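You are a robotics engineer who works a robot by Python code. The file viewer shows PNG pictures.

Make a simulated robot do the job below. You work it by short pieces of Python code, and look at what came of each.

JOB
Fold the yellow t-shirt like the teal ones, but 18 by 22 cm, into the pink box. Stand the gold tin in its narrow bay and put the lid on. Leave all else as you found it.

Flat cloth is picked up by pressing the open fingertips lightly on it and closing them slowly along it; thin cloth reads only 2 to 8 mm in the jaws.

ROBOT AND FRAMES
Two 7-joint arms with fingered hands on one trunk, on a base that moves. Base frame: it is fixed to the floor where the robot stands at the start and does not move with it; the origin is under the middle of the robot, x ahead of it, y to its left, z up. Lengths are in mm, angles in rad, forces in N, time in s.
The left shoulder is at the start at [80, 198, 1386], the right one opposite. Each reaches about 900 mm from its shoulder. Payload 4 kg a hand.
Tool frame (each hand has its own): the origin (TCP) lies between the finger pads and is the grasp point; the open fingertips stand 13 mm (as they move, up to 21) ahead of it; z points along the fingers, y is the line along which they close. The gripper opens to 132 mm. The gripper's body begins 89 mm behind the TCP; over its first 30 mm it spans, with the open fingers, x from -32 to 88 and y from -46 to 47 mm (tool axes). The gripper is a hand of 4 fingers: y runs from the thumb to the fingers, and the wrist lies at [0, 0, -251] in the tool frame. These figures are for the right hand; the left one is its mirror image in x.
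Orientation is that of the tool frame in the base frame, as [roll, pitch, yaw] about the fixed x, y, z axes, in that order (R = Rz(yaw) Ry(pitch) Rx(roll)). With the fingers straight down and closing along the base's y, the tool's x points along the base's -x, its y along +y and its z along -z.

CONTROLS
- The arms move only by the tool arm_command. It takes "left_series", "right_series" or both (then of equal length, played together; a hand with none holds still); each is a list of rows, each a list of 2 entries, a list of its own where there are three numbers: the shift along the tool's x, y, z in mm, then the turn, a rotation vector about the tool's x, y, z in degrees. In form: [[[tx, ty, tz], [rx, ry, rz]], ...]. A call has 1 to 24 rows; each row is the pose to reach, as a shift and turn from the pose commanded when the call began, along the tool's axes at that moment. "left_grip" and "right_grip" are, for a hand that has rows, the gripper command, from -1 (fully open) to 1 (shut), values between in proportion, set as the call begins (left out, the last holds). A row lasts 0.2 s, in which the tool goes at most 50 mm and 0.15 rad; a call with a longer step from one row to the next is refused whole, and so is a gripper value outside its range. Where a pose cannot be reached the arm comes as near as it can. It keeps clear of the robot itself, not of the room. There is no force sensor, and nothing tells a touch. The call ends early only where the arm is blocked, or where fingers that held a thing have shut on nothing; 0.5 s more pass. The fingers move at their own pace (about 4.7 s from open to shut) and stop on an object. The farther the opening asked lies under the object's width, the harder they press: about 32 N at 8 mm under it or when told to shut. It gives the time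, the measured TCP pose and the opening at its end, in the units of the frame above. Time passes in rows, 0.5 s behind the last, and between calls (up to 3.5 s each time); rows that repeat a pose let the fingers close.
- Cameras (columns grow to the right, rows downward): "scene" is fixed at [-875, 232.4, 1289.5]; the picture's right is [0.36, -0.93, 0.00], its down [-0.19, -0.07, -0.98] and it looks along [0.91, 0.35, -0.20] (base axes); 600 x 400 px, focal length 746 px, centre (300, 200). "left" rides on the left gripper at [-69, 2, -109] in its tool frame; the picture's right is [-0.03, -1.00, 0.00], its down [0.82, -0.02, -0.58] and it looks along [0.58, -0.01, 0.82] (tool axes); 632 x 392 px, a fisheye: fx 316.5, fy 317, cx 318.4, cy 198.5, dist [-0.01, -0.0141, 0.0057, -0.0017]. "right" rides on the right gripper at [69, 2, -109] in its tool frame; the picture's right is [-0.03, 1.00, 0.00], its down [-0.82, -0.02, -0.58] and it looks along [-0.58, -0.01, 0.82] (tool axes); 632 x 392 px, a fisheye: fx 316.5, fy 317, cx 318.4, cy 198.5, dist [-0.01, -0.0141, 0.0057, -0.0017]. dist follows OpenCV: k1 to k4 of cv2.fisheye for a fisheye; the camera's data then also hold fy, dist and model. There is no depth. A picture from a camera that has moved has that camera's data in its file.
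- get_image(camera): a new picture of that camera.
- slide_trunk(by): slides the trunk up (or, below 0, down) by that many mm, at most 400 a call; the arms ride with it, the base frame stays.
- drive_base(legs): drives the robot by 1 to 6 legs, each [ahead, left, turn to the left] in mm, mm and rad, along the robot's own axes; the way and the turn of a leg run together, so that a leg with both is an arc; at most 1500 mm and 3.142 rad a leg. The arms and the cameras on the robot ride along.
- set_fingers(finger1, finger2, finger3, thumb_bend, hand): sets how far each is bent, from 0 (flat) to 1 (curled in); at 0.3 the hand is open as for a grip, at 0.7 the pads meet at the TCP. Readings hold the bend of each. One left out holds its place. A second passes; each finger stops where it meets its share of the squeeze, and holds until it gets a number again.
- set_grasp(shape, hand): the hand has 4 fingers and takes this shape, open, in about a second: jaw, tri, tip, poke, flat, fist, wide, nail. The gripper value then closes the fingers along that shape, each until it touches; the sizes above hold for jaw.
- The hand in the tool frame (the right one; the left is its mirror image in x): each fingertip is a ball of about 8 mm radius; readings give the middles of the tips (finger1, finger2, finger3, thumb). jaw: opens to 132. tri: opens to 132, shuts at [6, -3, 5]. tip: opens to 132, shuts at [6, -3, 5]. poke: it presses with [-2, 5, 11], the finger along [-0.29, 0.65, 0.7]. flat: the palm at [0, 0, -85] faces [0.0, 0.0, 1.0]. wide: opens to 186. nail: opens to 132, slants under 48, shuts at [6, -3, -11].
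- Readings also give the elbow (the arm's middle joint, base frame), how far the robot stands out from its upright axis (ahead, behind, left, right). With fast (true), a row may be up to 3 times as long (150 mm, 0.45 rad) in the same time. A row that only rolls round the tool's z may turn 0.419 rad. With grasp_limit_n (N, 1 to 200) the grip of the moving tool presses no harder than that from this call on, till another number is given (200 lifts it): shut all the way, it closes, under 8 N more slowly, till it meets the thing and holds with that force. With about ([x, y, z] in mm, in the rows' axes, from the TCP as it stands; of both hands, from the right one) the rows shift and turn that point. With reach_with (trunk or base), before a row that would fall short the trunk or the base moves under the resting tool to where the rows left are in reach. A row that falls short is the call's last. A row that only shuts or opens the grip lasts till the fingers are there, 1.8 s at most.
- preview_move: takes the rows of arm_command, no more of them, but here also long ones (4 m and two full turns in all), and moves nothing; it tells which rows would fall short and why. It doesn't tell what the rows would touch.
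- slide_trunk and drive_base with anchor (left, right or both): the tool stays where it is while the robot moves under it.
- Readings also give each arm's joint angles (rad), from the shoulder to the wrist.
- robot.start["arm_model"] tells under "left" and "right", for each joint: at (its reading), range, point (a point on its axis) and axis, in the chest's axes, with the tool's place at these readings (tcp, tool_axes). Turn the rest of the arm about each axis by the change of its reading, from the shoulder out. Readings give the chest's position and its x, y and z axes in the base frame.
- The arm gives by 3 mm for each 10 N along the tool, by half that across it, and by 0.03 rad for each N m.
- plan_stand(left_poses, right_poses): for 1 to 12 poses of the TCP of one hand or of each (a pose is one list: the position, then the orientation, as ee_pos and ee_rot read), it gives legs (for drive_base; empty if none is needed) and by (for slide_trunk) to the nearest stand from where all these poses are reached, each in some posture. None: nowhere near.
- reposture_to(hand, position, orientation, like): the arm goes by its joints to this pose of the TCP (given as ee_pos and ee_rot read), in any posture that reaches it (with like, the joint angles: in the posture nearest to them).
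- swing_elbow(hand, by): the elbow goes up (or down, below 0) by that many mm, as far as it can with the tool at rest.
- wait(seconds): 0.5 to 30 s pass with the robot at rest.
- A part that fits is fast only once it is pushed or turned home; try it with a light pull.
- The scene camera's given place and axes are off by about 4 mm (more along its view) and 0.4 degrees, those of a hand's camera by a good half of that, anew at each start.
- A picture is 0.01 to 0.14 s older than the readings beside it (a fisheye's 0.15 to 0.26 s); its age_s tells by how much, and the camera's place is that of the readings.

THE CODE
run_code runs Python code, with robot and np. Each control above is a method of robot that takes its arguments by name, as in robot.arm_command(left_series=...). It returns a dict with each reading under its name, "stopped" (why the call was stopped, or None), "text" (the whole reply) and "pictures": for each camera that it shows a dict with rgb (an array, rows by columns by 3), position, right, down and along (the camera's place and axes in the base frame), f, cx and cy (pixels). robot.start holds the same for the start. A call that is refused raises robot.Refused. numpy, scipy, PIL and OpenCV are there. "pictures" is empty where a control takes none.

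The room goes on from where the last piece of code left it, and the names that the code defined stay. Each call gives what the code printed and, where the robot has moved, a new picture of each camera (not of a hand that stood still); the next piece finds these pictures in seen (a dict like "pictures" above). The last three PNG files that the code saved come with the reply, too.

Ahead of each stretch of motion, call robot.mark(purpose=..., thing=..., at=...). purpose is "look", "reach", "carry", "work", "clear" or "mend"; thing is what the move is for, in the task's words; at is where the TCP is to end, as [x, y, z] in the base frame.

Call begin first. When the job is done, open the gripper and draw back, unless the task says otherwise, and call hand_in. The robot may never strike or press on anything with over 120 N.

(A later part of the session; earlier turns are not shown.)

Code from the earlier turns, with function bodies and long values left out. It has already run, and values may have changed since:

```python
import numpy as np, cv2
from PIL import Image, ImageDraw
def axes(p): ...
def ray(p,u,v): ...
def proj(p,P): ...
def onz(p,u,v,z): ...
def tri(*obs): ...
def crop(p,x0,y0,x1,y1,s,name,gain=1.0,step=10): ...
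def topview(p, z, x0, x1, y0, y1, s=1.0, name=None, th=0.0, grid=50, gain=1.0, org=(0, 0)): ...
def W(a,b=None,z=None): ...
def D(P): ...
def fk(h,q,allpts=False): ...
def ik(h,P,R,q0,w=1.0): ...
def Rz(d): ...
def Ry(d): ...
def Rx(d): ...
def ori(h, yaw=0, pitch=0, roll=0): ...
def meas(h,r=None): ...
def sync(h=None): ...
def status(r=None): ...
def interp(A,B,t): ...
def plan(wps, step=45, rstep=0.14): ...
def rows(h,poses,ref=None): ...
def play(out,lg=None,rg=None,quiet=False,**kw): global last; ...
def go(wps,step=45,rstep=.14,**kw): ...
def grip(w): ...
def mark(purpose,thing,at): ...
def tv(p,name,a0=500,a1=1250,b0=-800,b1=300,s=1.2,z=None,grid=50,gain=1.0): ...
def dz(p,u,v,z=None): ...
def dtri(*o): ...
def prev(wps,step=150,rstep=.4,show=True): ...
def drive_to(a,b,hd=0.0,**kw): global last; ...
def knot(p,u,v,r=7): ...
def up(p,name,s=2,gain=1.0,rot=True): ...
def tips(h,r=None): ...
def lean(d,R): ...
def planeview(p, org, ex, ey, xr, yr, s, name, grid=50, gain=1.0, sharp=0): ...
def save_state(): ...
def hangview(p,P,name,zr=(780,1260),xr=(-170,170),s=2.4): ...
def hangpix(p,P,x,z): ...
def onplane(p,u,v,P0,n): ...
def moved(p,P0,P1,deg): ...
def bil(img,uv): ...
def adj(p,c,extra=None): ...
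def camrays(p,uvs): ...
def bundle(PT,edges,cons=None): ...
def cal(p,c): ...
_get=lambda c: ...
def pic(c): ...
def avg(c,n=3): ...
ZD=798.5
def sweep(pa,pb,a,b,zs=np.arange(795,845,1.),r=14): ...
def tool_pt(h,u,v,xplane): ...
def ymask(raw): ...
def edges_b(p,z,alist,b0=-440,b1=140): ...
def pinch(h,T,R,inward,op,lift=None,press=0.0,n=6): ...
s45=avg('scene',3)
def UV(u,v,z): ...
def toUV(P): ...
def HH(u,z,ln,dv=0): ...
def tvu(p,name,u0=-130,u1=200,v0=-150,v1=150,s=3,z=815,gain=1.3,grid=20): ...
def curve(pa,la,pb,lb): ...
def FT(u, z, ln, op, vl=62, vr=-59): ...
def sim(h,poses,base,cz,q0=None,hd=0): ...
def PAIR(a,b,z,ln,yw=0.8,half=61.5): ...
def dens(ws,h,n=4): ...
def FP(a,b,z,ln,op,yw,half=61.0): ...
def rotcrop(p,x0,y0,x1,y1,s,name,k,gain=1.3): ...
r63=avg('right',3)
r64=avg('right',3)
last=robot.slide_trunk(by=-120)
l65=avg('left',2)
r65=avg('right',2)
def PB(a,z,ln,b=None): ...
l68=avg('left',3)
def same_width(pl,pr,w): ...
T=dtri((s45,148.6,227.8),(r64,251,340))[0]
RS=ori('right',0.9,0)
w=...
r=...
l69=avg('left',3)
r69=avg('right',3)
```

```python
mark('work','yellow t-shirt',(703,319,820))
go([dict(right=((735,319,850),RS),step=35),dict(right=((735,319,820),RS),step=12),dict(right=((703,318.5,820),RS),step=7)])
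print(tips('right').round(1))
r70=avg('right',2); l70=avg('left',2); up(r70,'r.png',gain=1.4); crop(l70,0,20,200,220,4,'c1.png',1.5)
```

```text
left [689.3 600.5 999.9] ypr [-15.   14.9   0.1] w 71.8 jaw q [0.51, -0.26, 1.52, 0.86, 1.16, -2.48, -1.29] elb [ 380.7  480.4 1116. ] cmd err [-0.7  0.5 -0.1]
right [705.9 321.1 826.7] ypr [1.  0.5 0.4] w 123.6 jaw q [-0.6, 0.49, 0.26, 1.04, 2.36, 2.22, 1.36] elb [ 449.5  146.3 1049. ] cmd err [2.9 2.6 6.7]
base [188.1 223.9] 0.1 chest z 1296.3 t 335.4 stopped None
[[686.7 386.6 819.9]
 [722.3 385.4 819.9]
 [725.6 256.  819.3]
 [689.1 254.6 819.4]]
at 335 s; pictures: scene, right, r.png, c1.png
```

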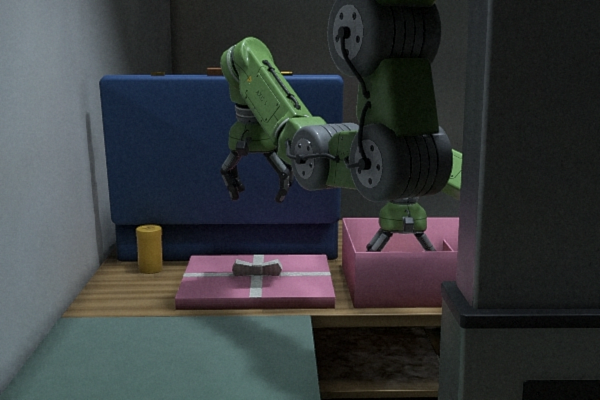

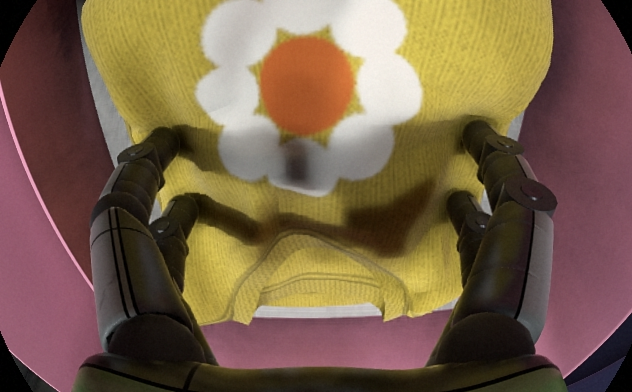

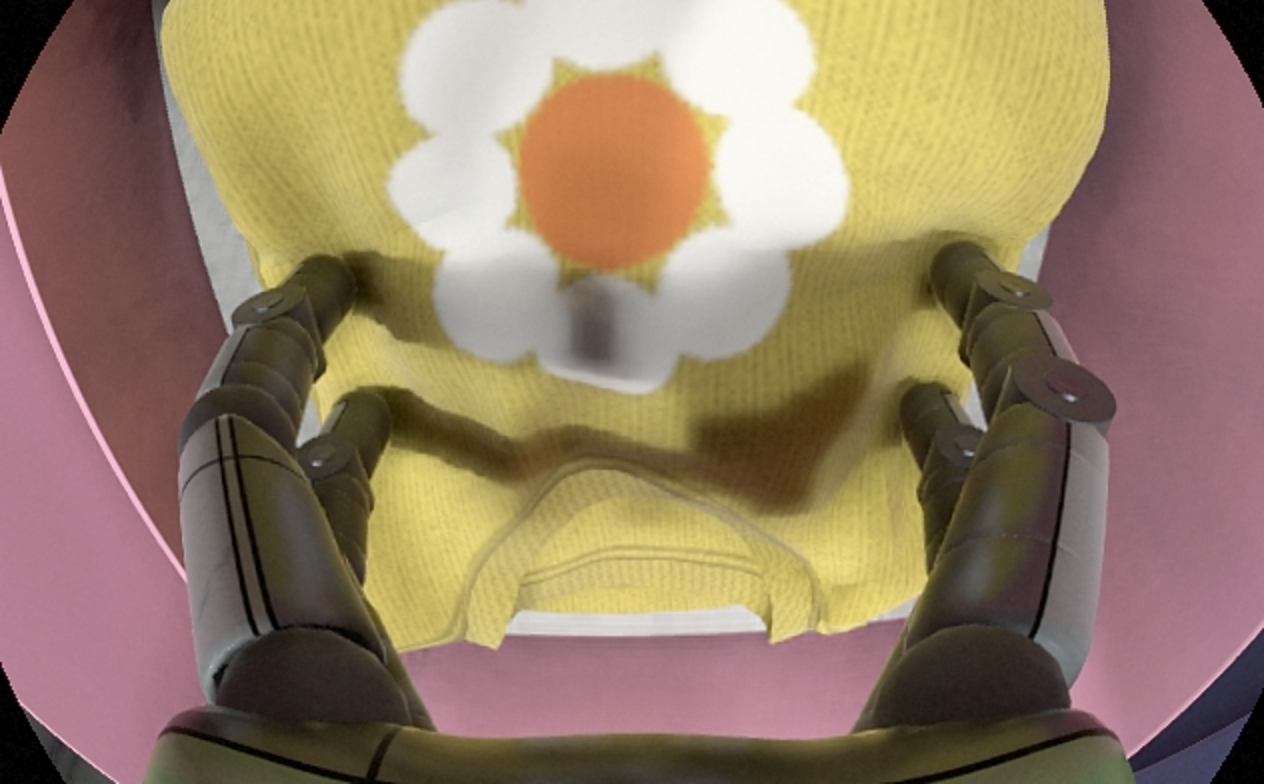

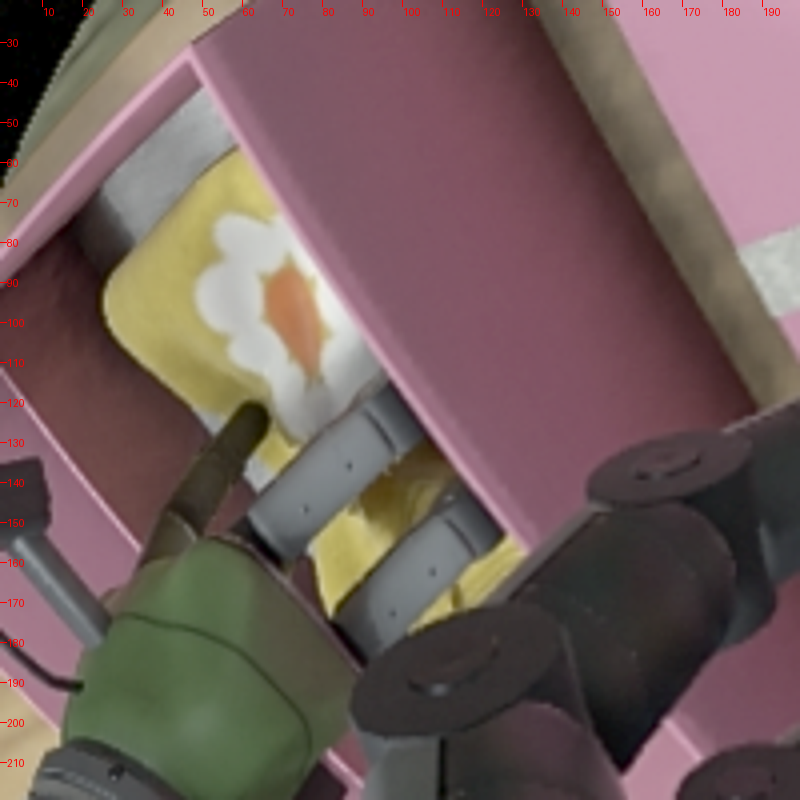

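```python
s70=avg('scene',3)
d=np.abs(s70['rgb'].astype(int)-s45['rgb'].astype(int)).sum(2)
Image.fromarray(np.hstack([s45['rgb'][200:320,330:460],s70['rgb'][200:320,330:460]])).resize((1300,600),Image.BICUBIC).save('cmp.png')
tv(l69,'tl.png',560,800,180,480,3,z=828,grid=20,gain=1.4); tv(l70,'tr.png',560,800,180,480,3,z=828,grid=20,gain=1.4)
print(dz(r70,247,324,836).round(),dz(r70,386,322,830).round(),dz(r70,320,306,812).round(),dz(r70,320,317.5,801).round())
```

```text
[799. 277. 836.] [808. 363. 830.] [813. 321. 812.] [845. 321. 801.]
at 336 s; pictures: cmp.png, tl.png, tr.png
```

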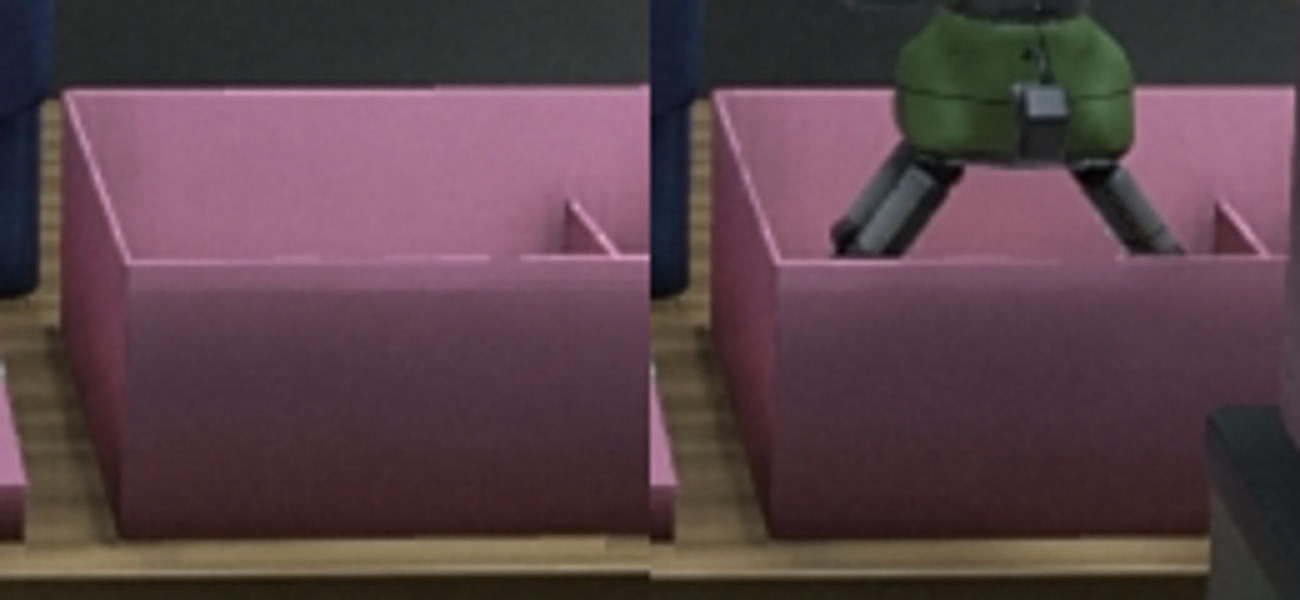

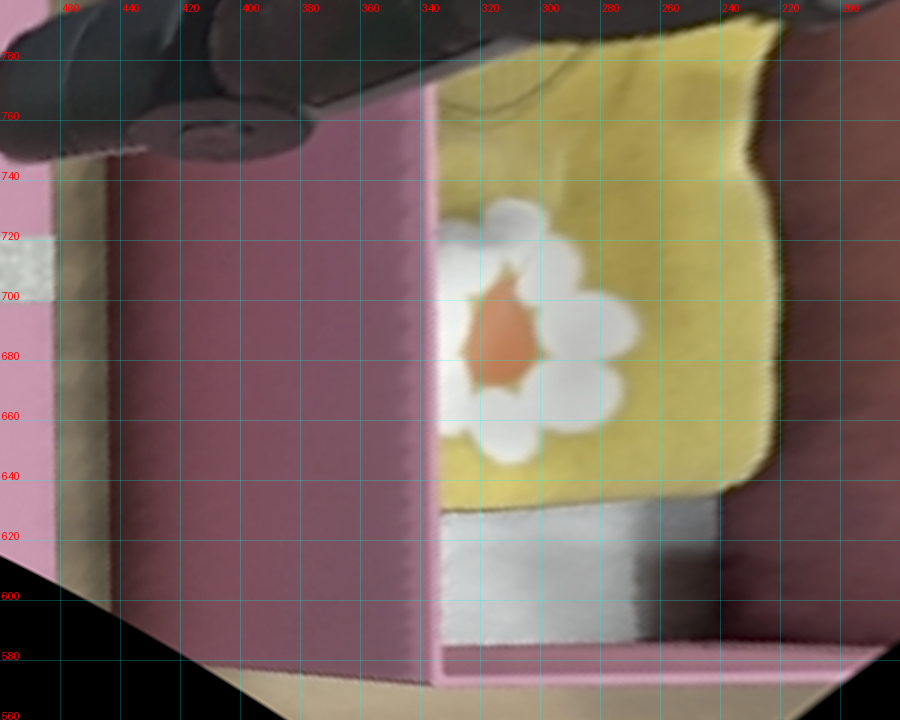

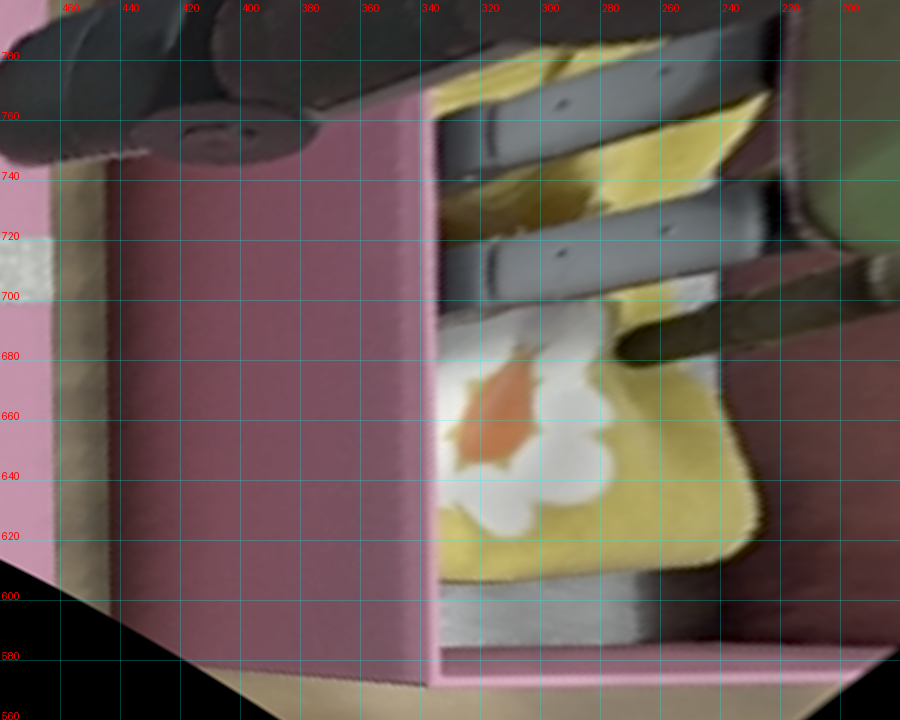

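```python
go([dict(right=((705,319,833),RS),step=10),dict(right=((738,319,833),RS),step=8)])
print(tips('right').round(1))
r71=avg('right',2); l71=avg('left',2); up(r71,'r.png',gain=1.4); tv(l71,'tr.png',560,800,180,480,3,z=828,grid=20,gain=1.4)
```

```text
left [690.4 600.7 999.4] ypr [-15.   14.9   0.1] w 71.8 jaw q [0.51, -0.26, 1.52, 0.86, 1.16, -2.48, -1.29] elb [ 380.7  480.4 1117. ] cmd err [ 0.4  0.7 -0.6]
right [738.  319.7 832. ] ypr [ 1.1 -0.3  0.1] w 115.0 jaw q [-0.56, 0.63, 0.2, 0.91, 2.4, 2.15, 1.37] elb [ 476.7  154.7 1072. ] cmd err [ 0.   0.7 -1. ]
base [188.1 223.9] 0.1 chest z 1296.1 t 337.6 stopped None
[[718.3 385.  825.9]
 [754.5 384.2 826.8]
 [757.2 256.4 825.6]
 [721.5 254.8 826.9]]
at 338 s; pictures: scene, right, r.png, tr.png
```

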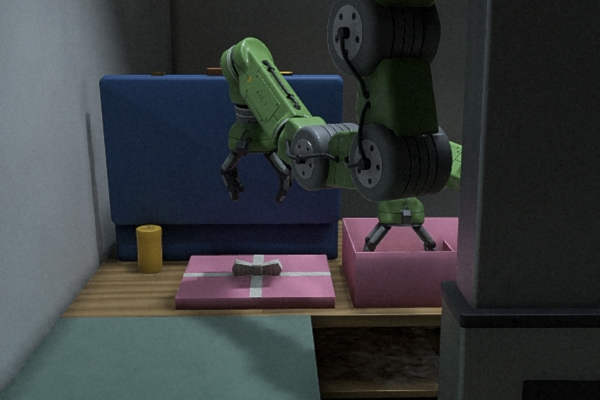

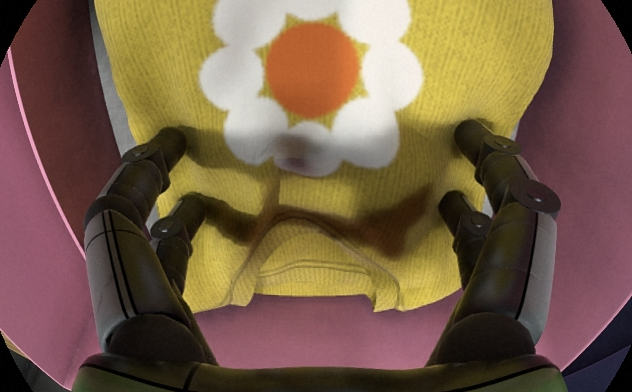

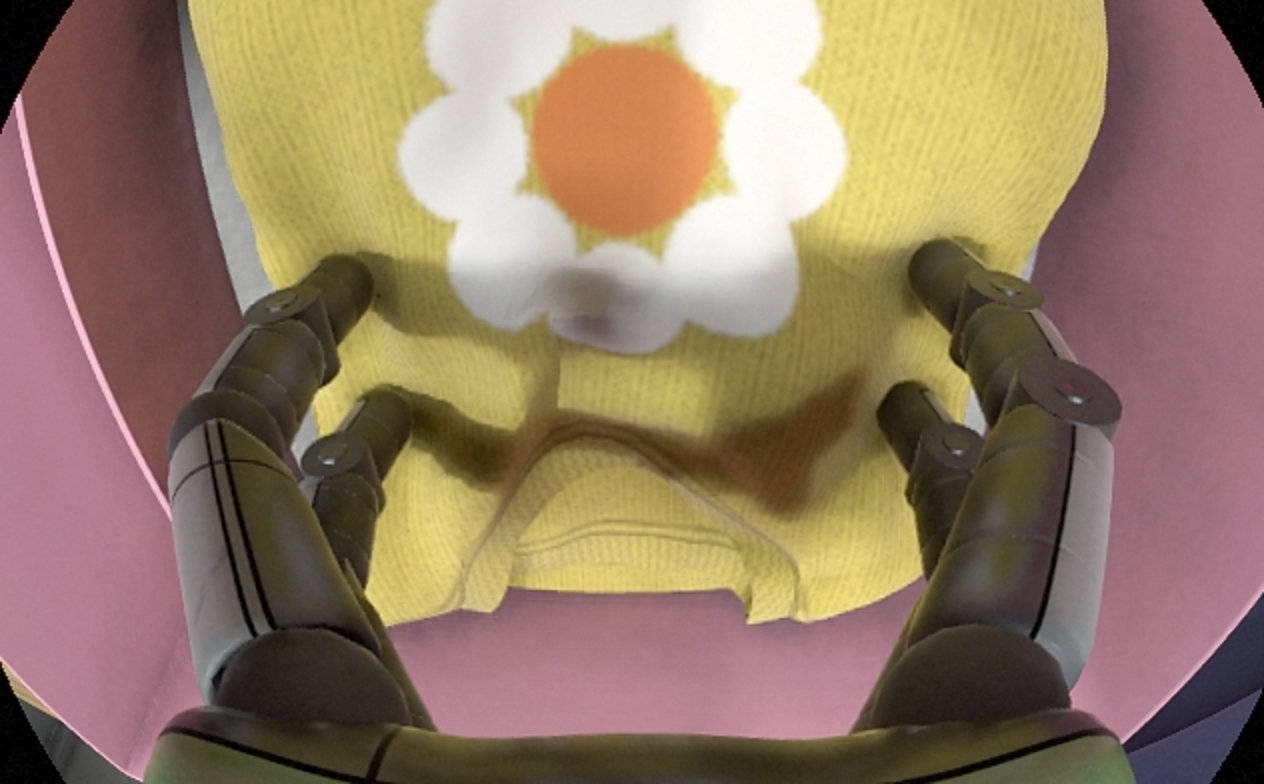

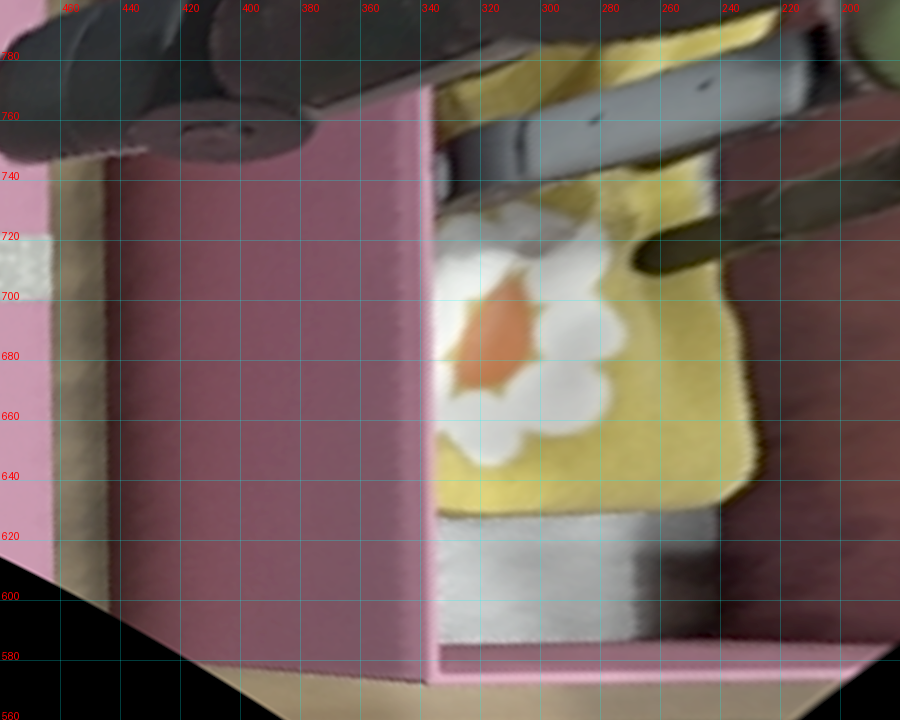

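```python
TT=dtri((s45,148.6,227.8),(l69,571.5,153.5)); print(TT, dtri((r64,251,340),(l69,571.5,153.5)))
RT=ori('left',15,40); zt=RT[:,2]
TG=np.array([815.5,841,872.0])
go([dict(right=((738,319,825),RS),step=10),dict(right=((722,317,825),RS),step=7)],quiet=True)
mark('reach','gold tin',TG)
w=[dict(right=((720,317,870),RS),left=((700,670,1000),ori('left',-5,22))),dict(right=((672,312,985),RS),left=(TG-zt*85+[0,0,12],RT))]
r=prev(w); assert 'every row' in r['text']
go(w,step=35)
r72=avg('right',3); l72=avg('left',3); up(l72,'l.png',gain=1.3); up(r72,'r.png',gain=1.3); tv(r72,'tr.png',560,860,180,450,3,z=828,grid=20,gain=1.4)
```

```text
(array([813.5, 840.2, 893.1]), [1.1, 1.1]) (array([815.8, 841.7, 890.7]), [0.5, 0.5])
3 rows: every row is in reach
left [763.2 827.6 948.8] ypr [14.7 39.7  0.2] w 71.8 jaw q [0.83, 0.2, 0.82, 0.87, 0.82, -1.54, -1.68] elb [ 401.9  562.4 1082. ] cmd err [ 0.5  0.7 -0.3]
right [672.3 312.6 983.7] ypr [ 1.1 -0.2  0.1] w 123.8 jaw q [-0.62, 0.21, 1.09, 0.75, 1.9, 2.81, 0.92] elb [ 435.4  143.3 1128. ] cmd err [ 0.3  0.6 -1.3]
base [188.1 223.9] 0.1 chest z 1303.2 t 341.2 stopped None
at 341 s; pictures: scene, right, left, l.png, r.png, tr.png
```

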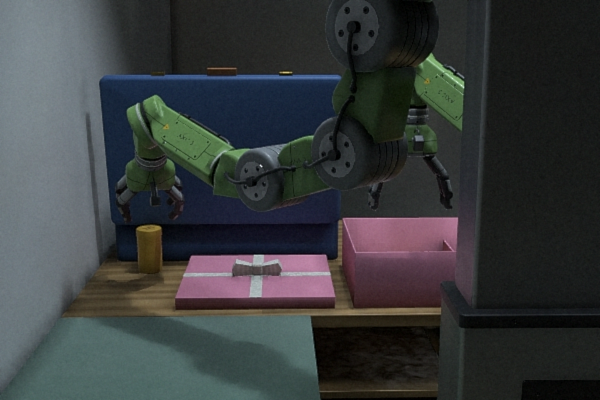

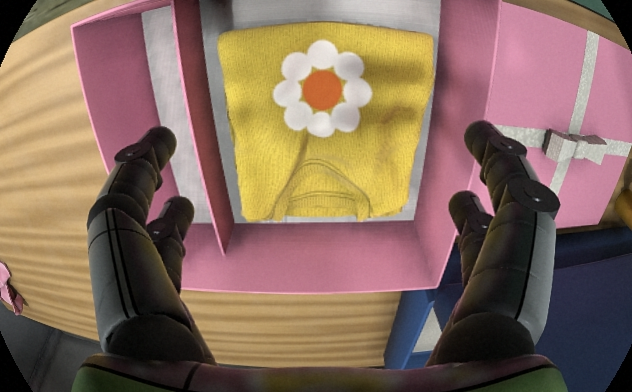

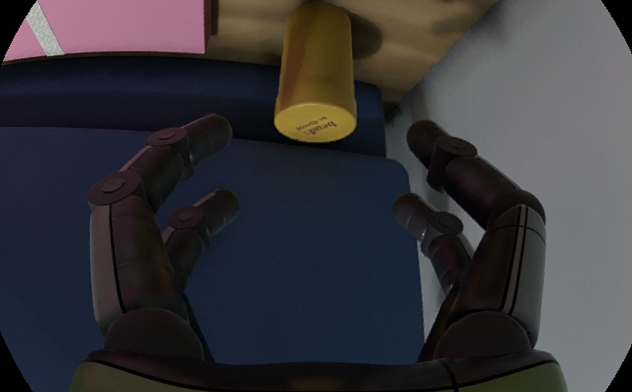

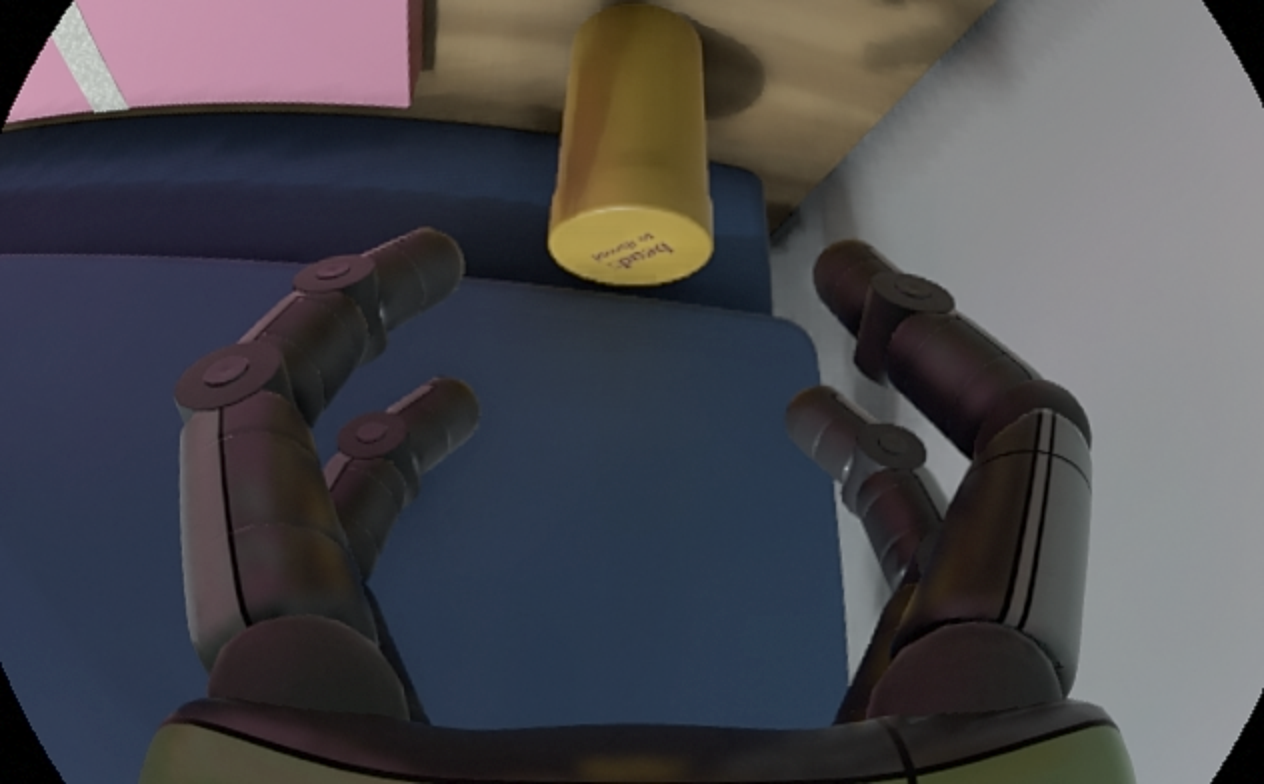

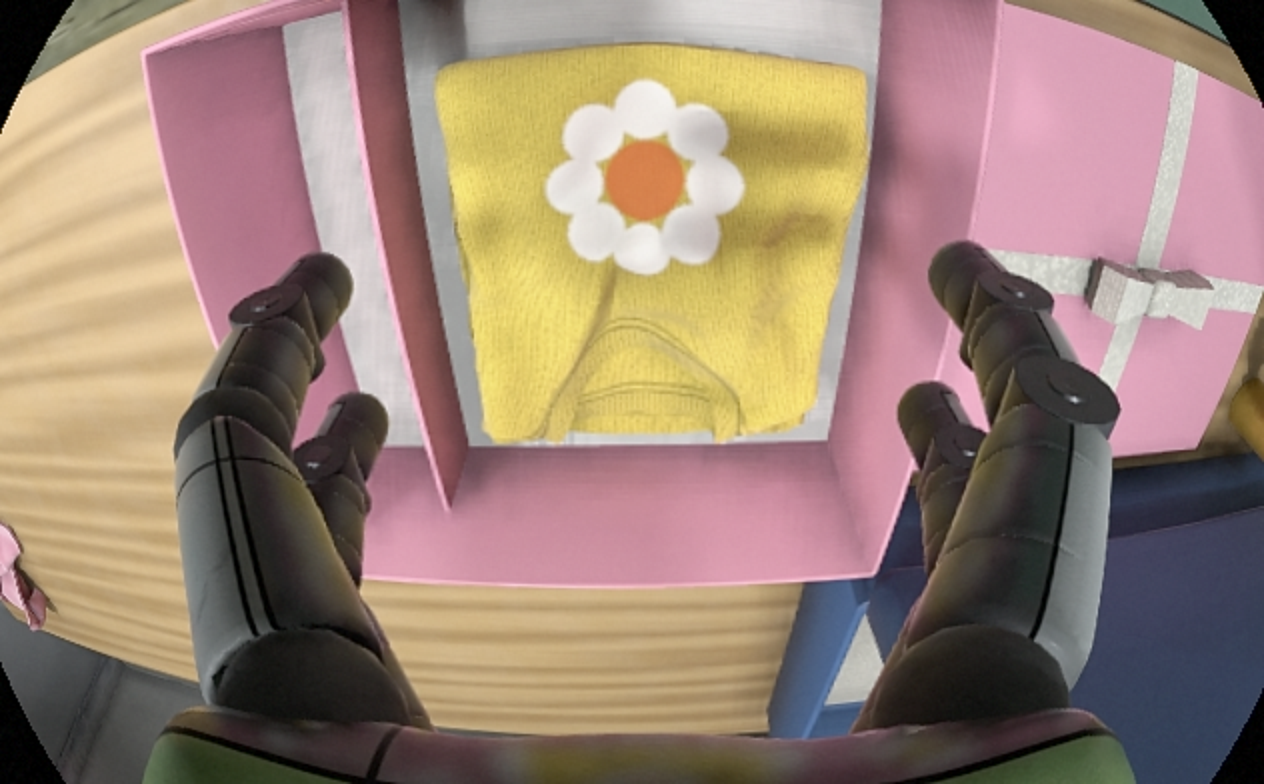

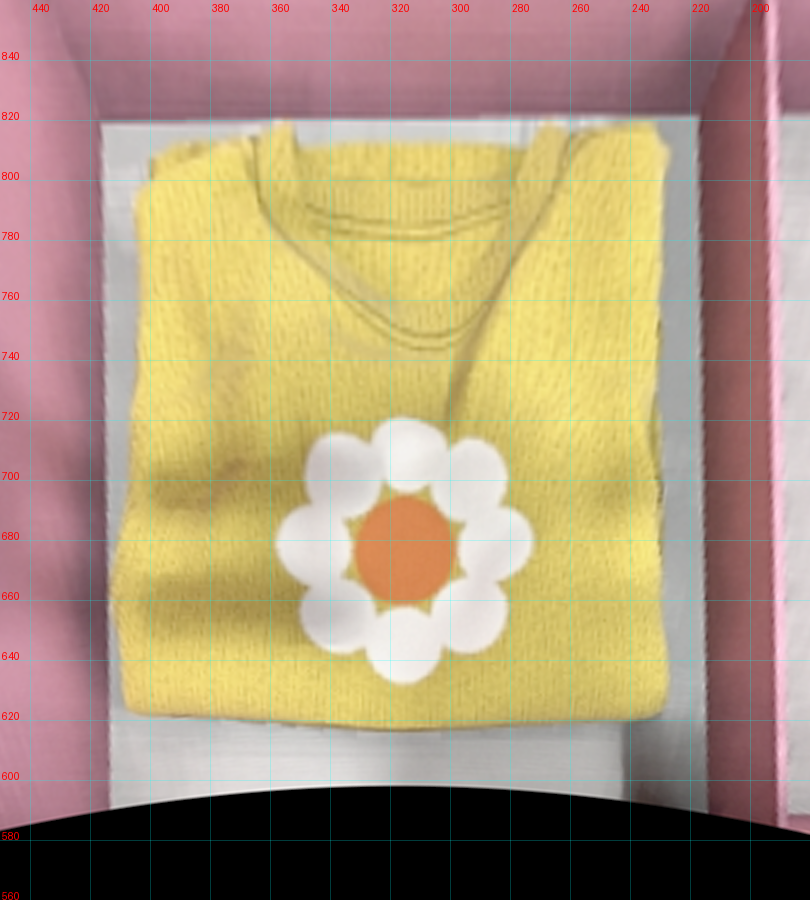

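```python
print(dtri((l72,315.3,122),(l69,571.5,153.5)),dtri((l72,315.3,122),(s45,148.6,227.8)))
tv(l72,'tl.png',770,860,795,885,9,z=892,grid=10,gain=1.5)
print('base front',dz(l72,318,1.5,ZD).round(1))
tv(r72,'tr.png',560,860,120,240,4,z=907.7,grid=10,gain=1.1); tv(r72,'c1.png',560,860,160,260,4,z=859,grid=10,gain=1.1)
Image.fromarray(np.hstack([np.array(Image.open('tr.png')),np.array(Image.open('c1.png'))])).save('c1.png')
```

```text
(array([813. , 839.1, 892.8]), [0.2, 0.2]) (array([810.3, 839.3, 894.7]), [0.9, 0.9])
base front [794.5 833.8 798.5]
at 341 s; pictures: tl.png, tr.png, c1.png
```

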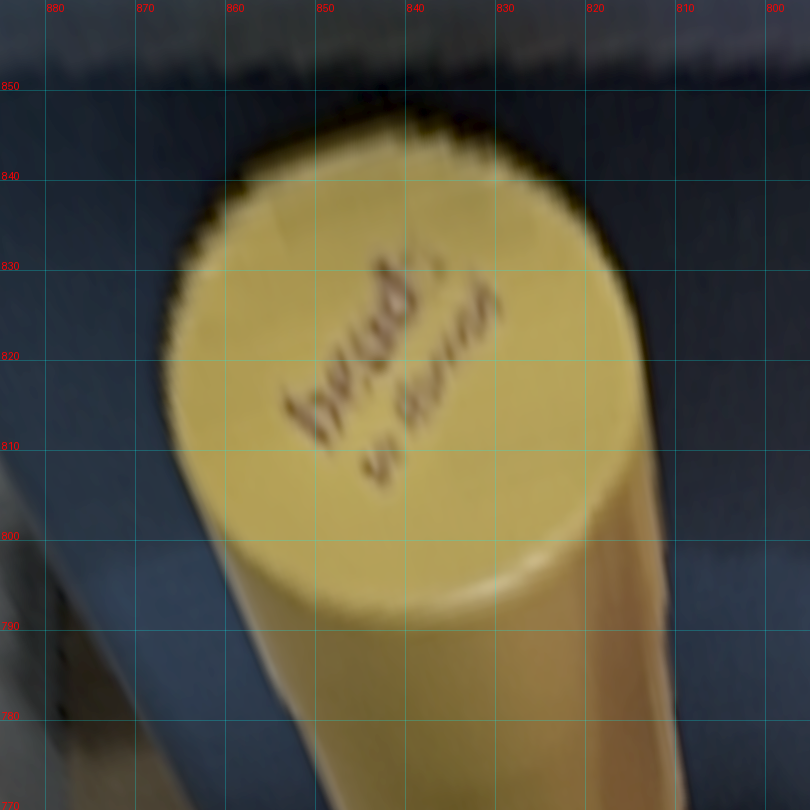

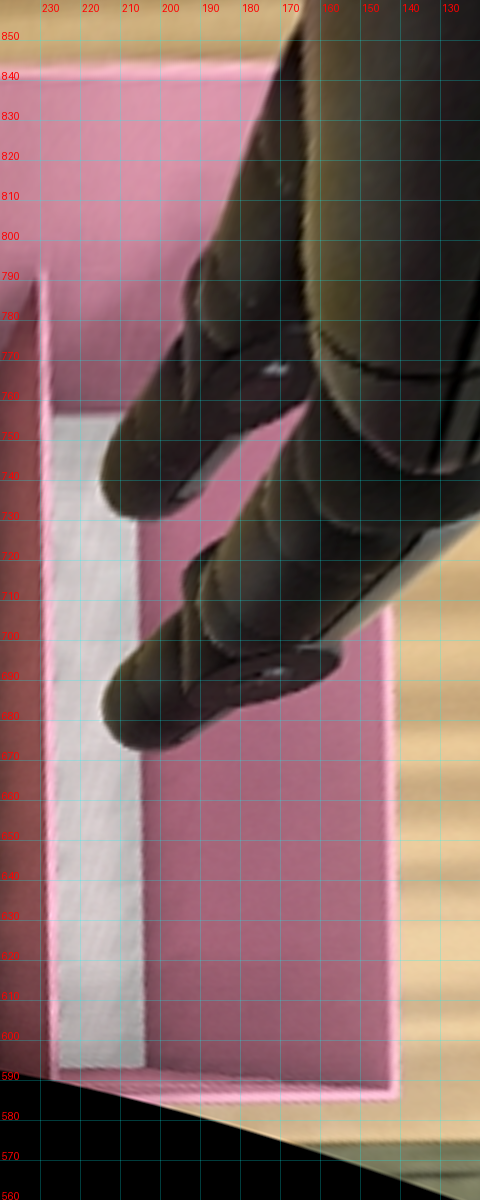

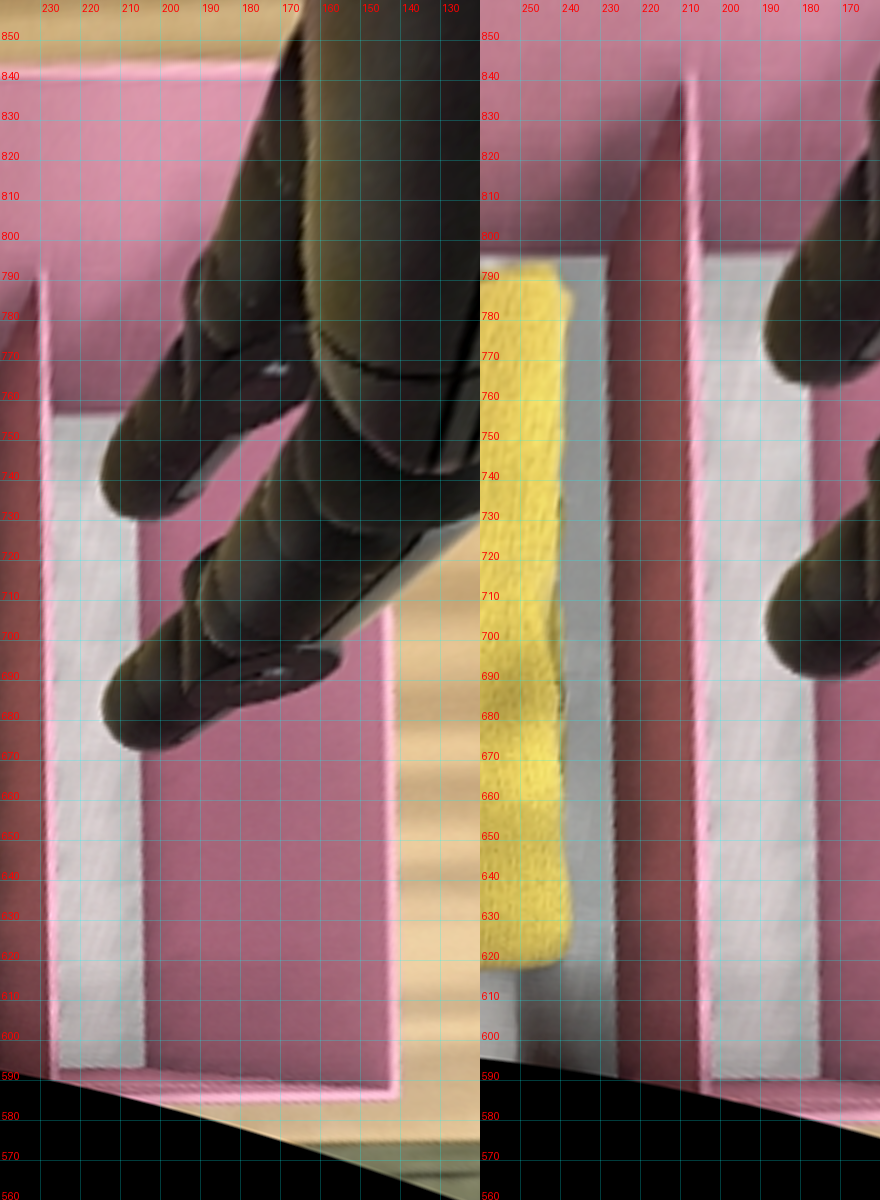

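```python
TG=np.array([818.7,840.2,870.5])-5*zt
RP=ori('left',-89.1,40); TP=np.array([712,174.6,873.0])-5*RP[:,2]
print(TG,TP)
wa=[dict(left=(TG-zt*35+[0,0,3],RT),right=((655,130,990),RS)),dict(left=(TG,RT),right=((650,-30,985),RS))]
wcarry=[dict(left=(TG+[-6,-2,22],RT)),dict(left=((745,790,965),ori('left',5,40))),dict(left=((700,560,1015),ori('left',-35,40))),dict(left=((708,300,1015),ori('left',-80,40))),dict(left=(TP+[0,0,125],RP))]
r=prev(wa+wcarry+[dict(left=(TP,RP))]); assert 'every row' in r['text']
go(wa,step=35,lg=grip(70))
l73=avg('left',2); s73=avg('scene',2); up(l73,'l.png',gain=1.5); crop(s73,90,160,220,290,6,'c1.png',1.4)
```

```text
[815.6 839.4 874.3] [711.9 177.8 876.8]
12 rows: every row is in reach
left [816.4 839.4 874.3] ypr [14.7 39.8  0.2] w 70.3 jaw q [0.77, 0.47, 0.52, 0.65, 0.7, -1.22, -1.84] elb [ 438.4  583.2 1085. ] cmd err [ 0.8  0.  -0. ]
right [650.7 -29.2 984.1] ypr [ 1.1 -0.2  0. ] w 123.8 jaw q [0.14, -0.44, 1.68, 0.82, 1.86, 2.85, 0.12] elb [ 365.3    9.9 1126. ] cmd err [ 0.7  0.8 -0.9]
base [188.1 223.9] 0.1 chest z 1297.9 t 344.9 stopped None
at 345 s; pictures: scene, right, left, l.png, c1.png
```

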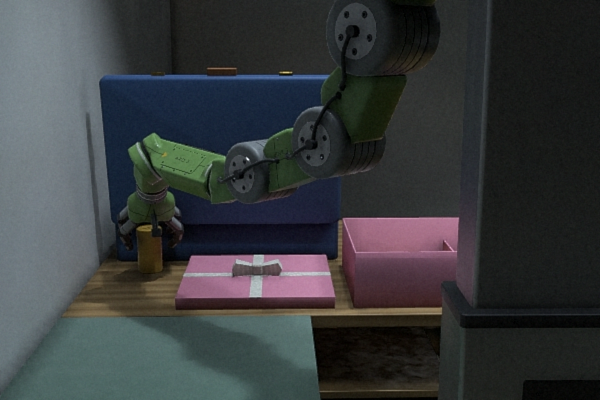

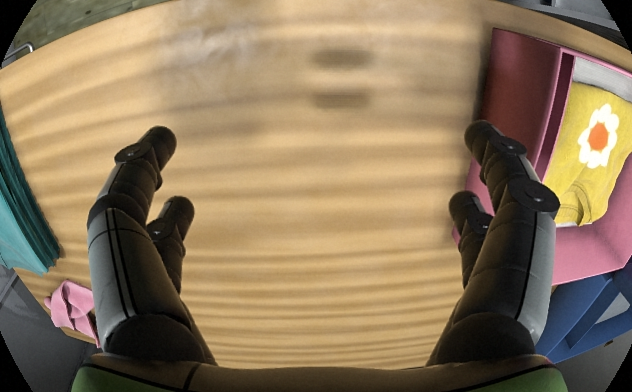

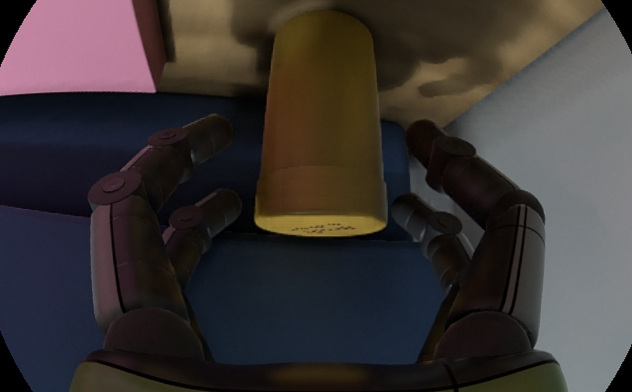

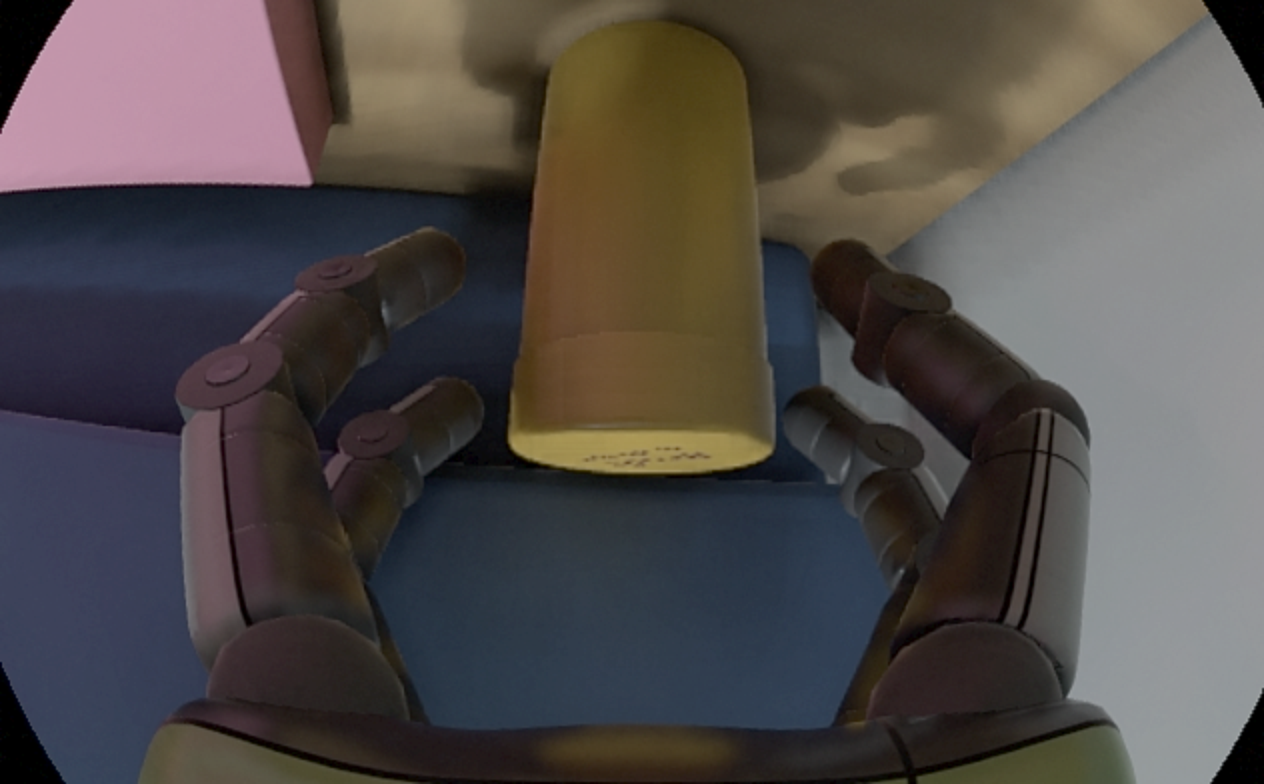

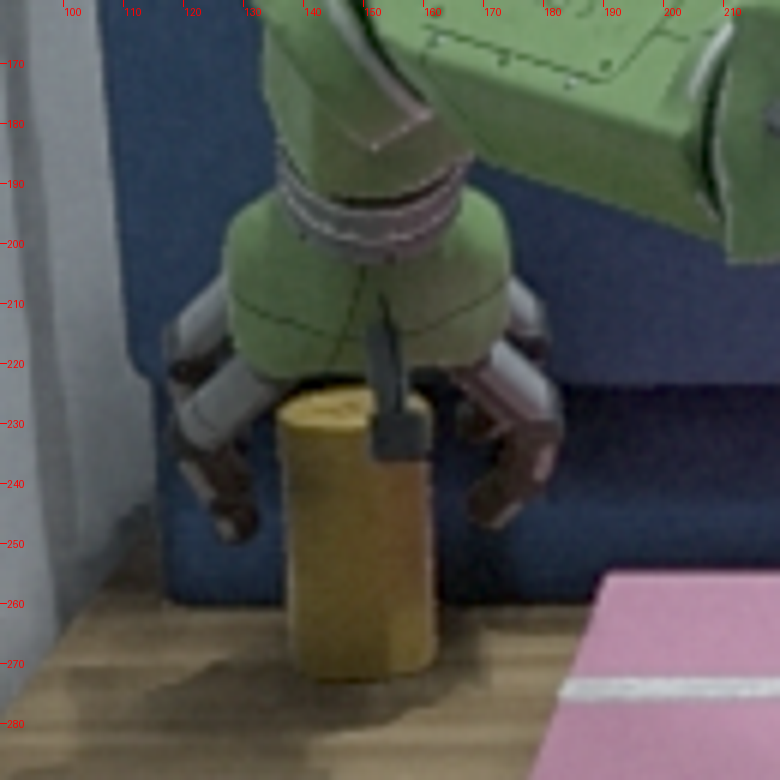

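```python
go([dict(left=(TG,RT),n=7)],lg=1,grasp_limit_n=18)
print(last['left_fingertips']); print(tips('left').round(1))
l74=avg('left',2); s74=avg('scene',2); up(l74,'l.png',gain=1.5); crop(s74,90,160,220,290,6,'c1.png',1.4)
```

```text
left [816.1 839.3 874.6] ypr [14.7 39.6  0.2] w 40.7 jaw q [0.77, 0.47, 0.52, 0.65, 0.7, -1.22, -1.83] elb [ 438.4  583.2 1086. ] cmd err [ 0.5 -0.1  0.3]
right [650.6 -29.3 983.7] ypr [ 1.1 -0.2  0. ] w 123.8 jaw q [0.14, -0.44, 1.68, 0.82, 1.86, 2.85, 0.12] elb [ 365.3    9.9 1125. ] cmd err [ 0.6  0.7 -1.3]
base [188.1 223.9] 0.1 chest z 1297.9 t 348.0 stopped None
[[-17.6, 29.4, 4.7], [17.5, 22.1, 3.4], [18.7, -23.3, 3.7], [-19.4, -30.0, 5.0]]
[[813.4 808.2 859.7]
 [836.9 821.9 883.1]
 [826.4 866.1 883.7]
 [797.1 865.3 858.5]]
at 348 s; pictures: scene, left, l.png, c1.png
```

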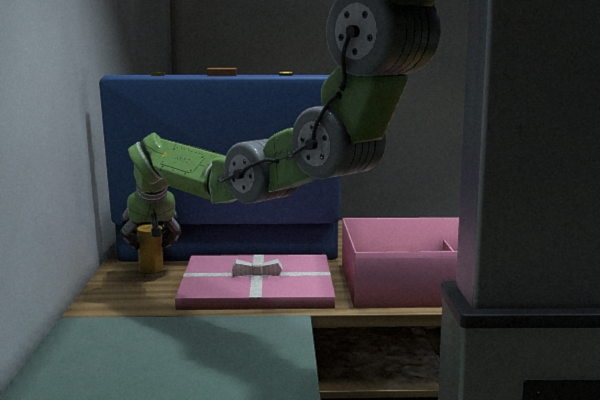

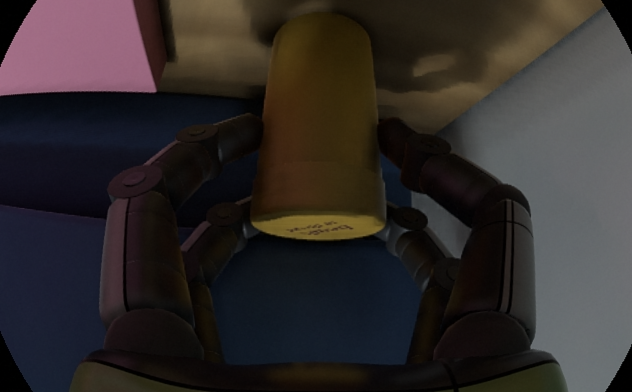

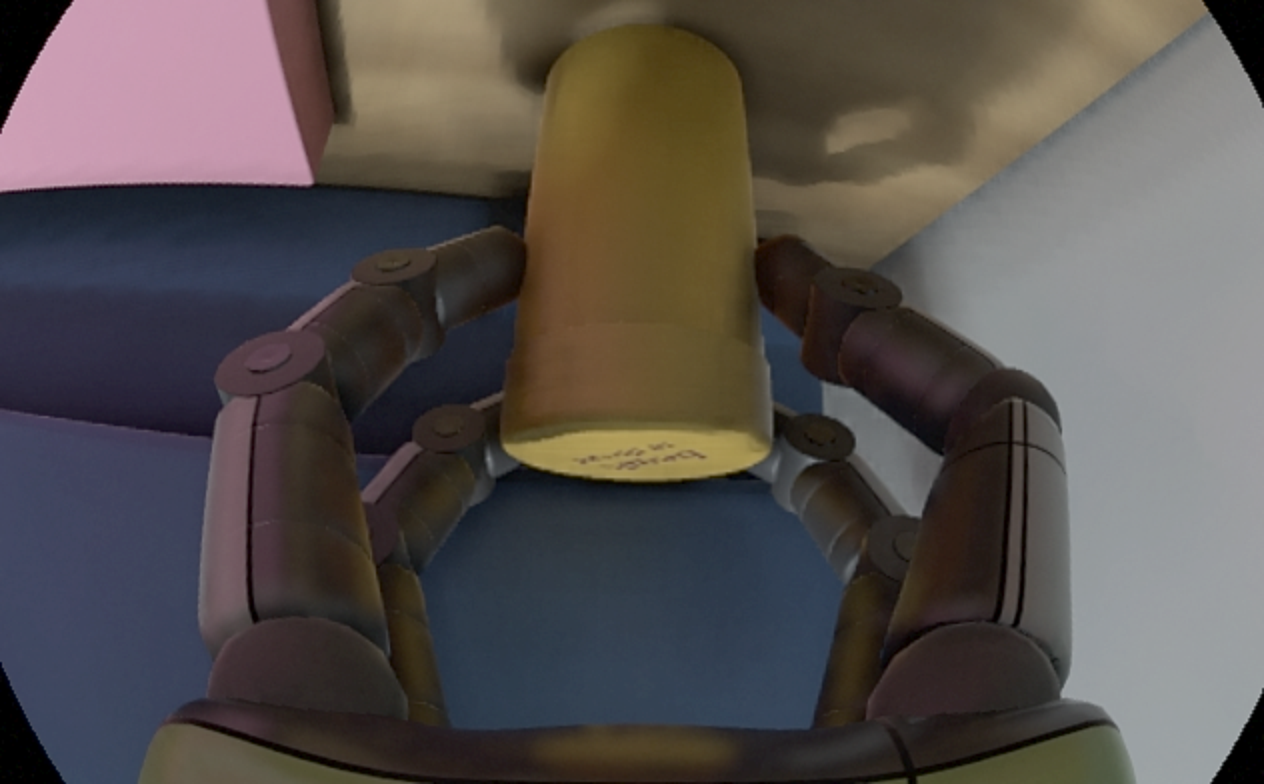

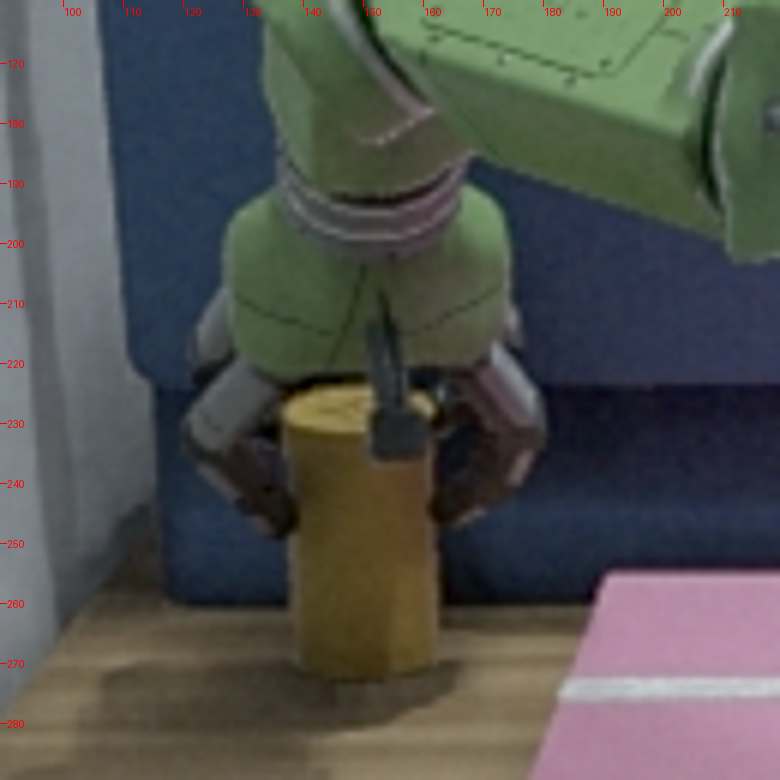

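```python
mark('carry','gold tin',TP)
RP=ori('left',-89.1,37)
wcarry=[dict(left=(TG+[-6,-2,22],RT),step=14),dict(left=((745,790,965),ori('left',5,39))),dict(left=((700,560,1015),ori('left',-35,38))),dict(left=((708,300,1015),ori('left',-78,37))),dict(left=(TP+[0,0,125],RP))]
r=prev(wcarry); assert 'every row' in r['text']
go(wcarry,step=42)
print(last['left_fingertips'])
l75=avg('left',3); r75=avg('right',3); up(l75,'l.png',gain=1.3); up(r75,'r.png',gain=1.2)
```

```text
8 rows: every row is in reach
left [ 713.1  178.2 1000.1] ypr [-88.9  36.7  -0.2] w 36.7 jaw q [-0.2, -0.04, 1.2, 0.89, 1.49, -2.31, -1.84] elb [ 426.8  386.3 1095. ] cmd err [ 1.1  0.4 -1.7]
right [651.  -30.8 983.1] ypr [ 1.1 -0.2  0.1] w 123.8 jaw q [0.14, -0.44, 1.68, 0.82, 1.86, 2.85, 0.12] elb [ 365.3    9.9 1125. ] cmd err [ 1.  -0.8 -1.9]
base [188.1 223.9] 0.1 chest z 1297.9 t 353.3 stopped None
[[-17.6, 29.4, 4.7], [18.1, 13.5, 2.8], [17.7, -13.3, 3.9], [-19.4, -30.0, 5.0]]
at 353 s; pictures: scene, left, l.png, r.png
```

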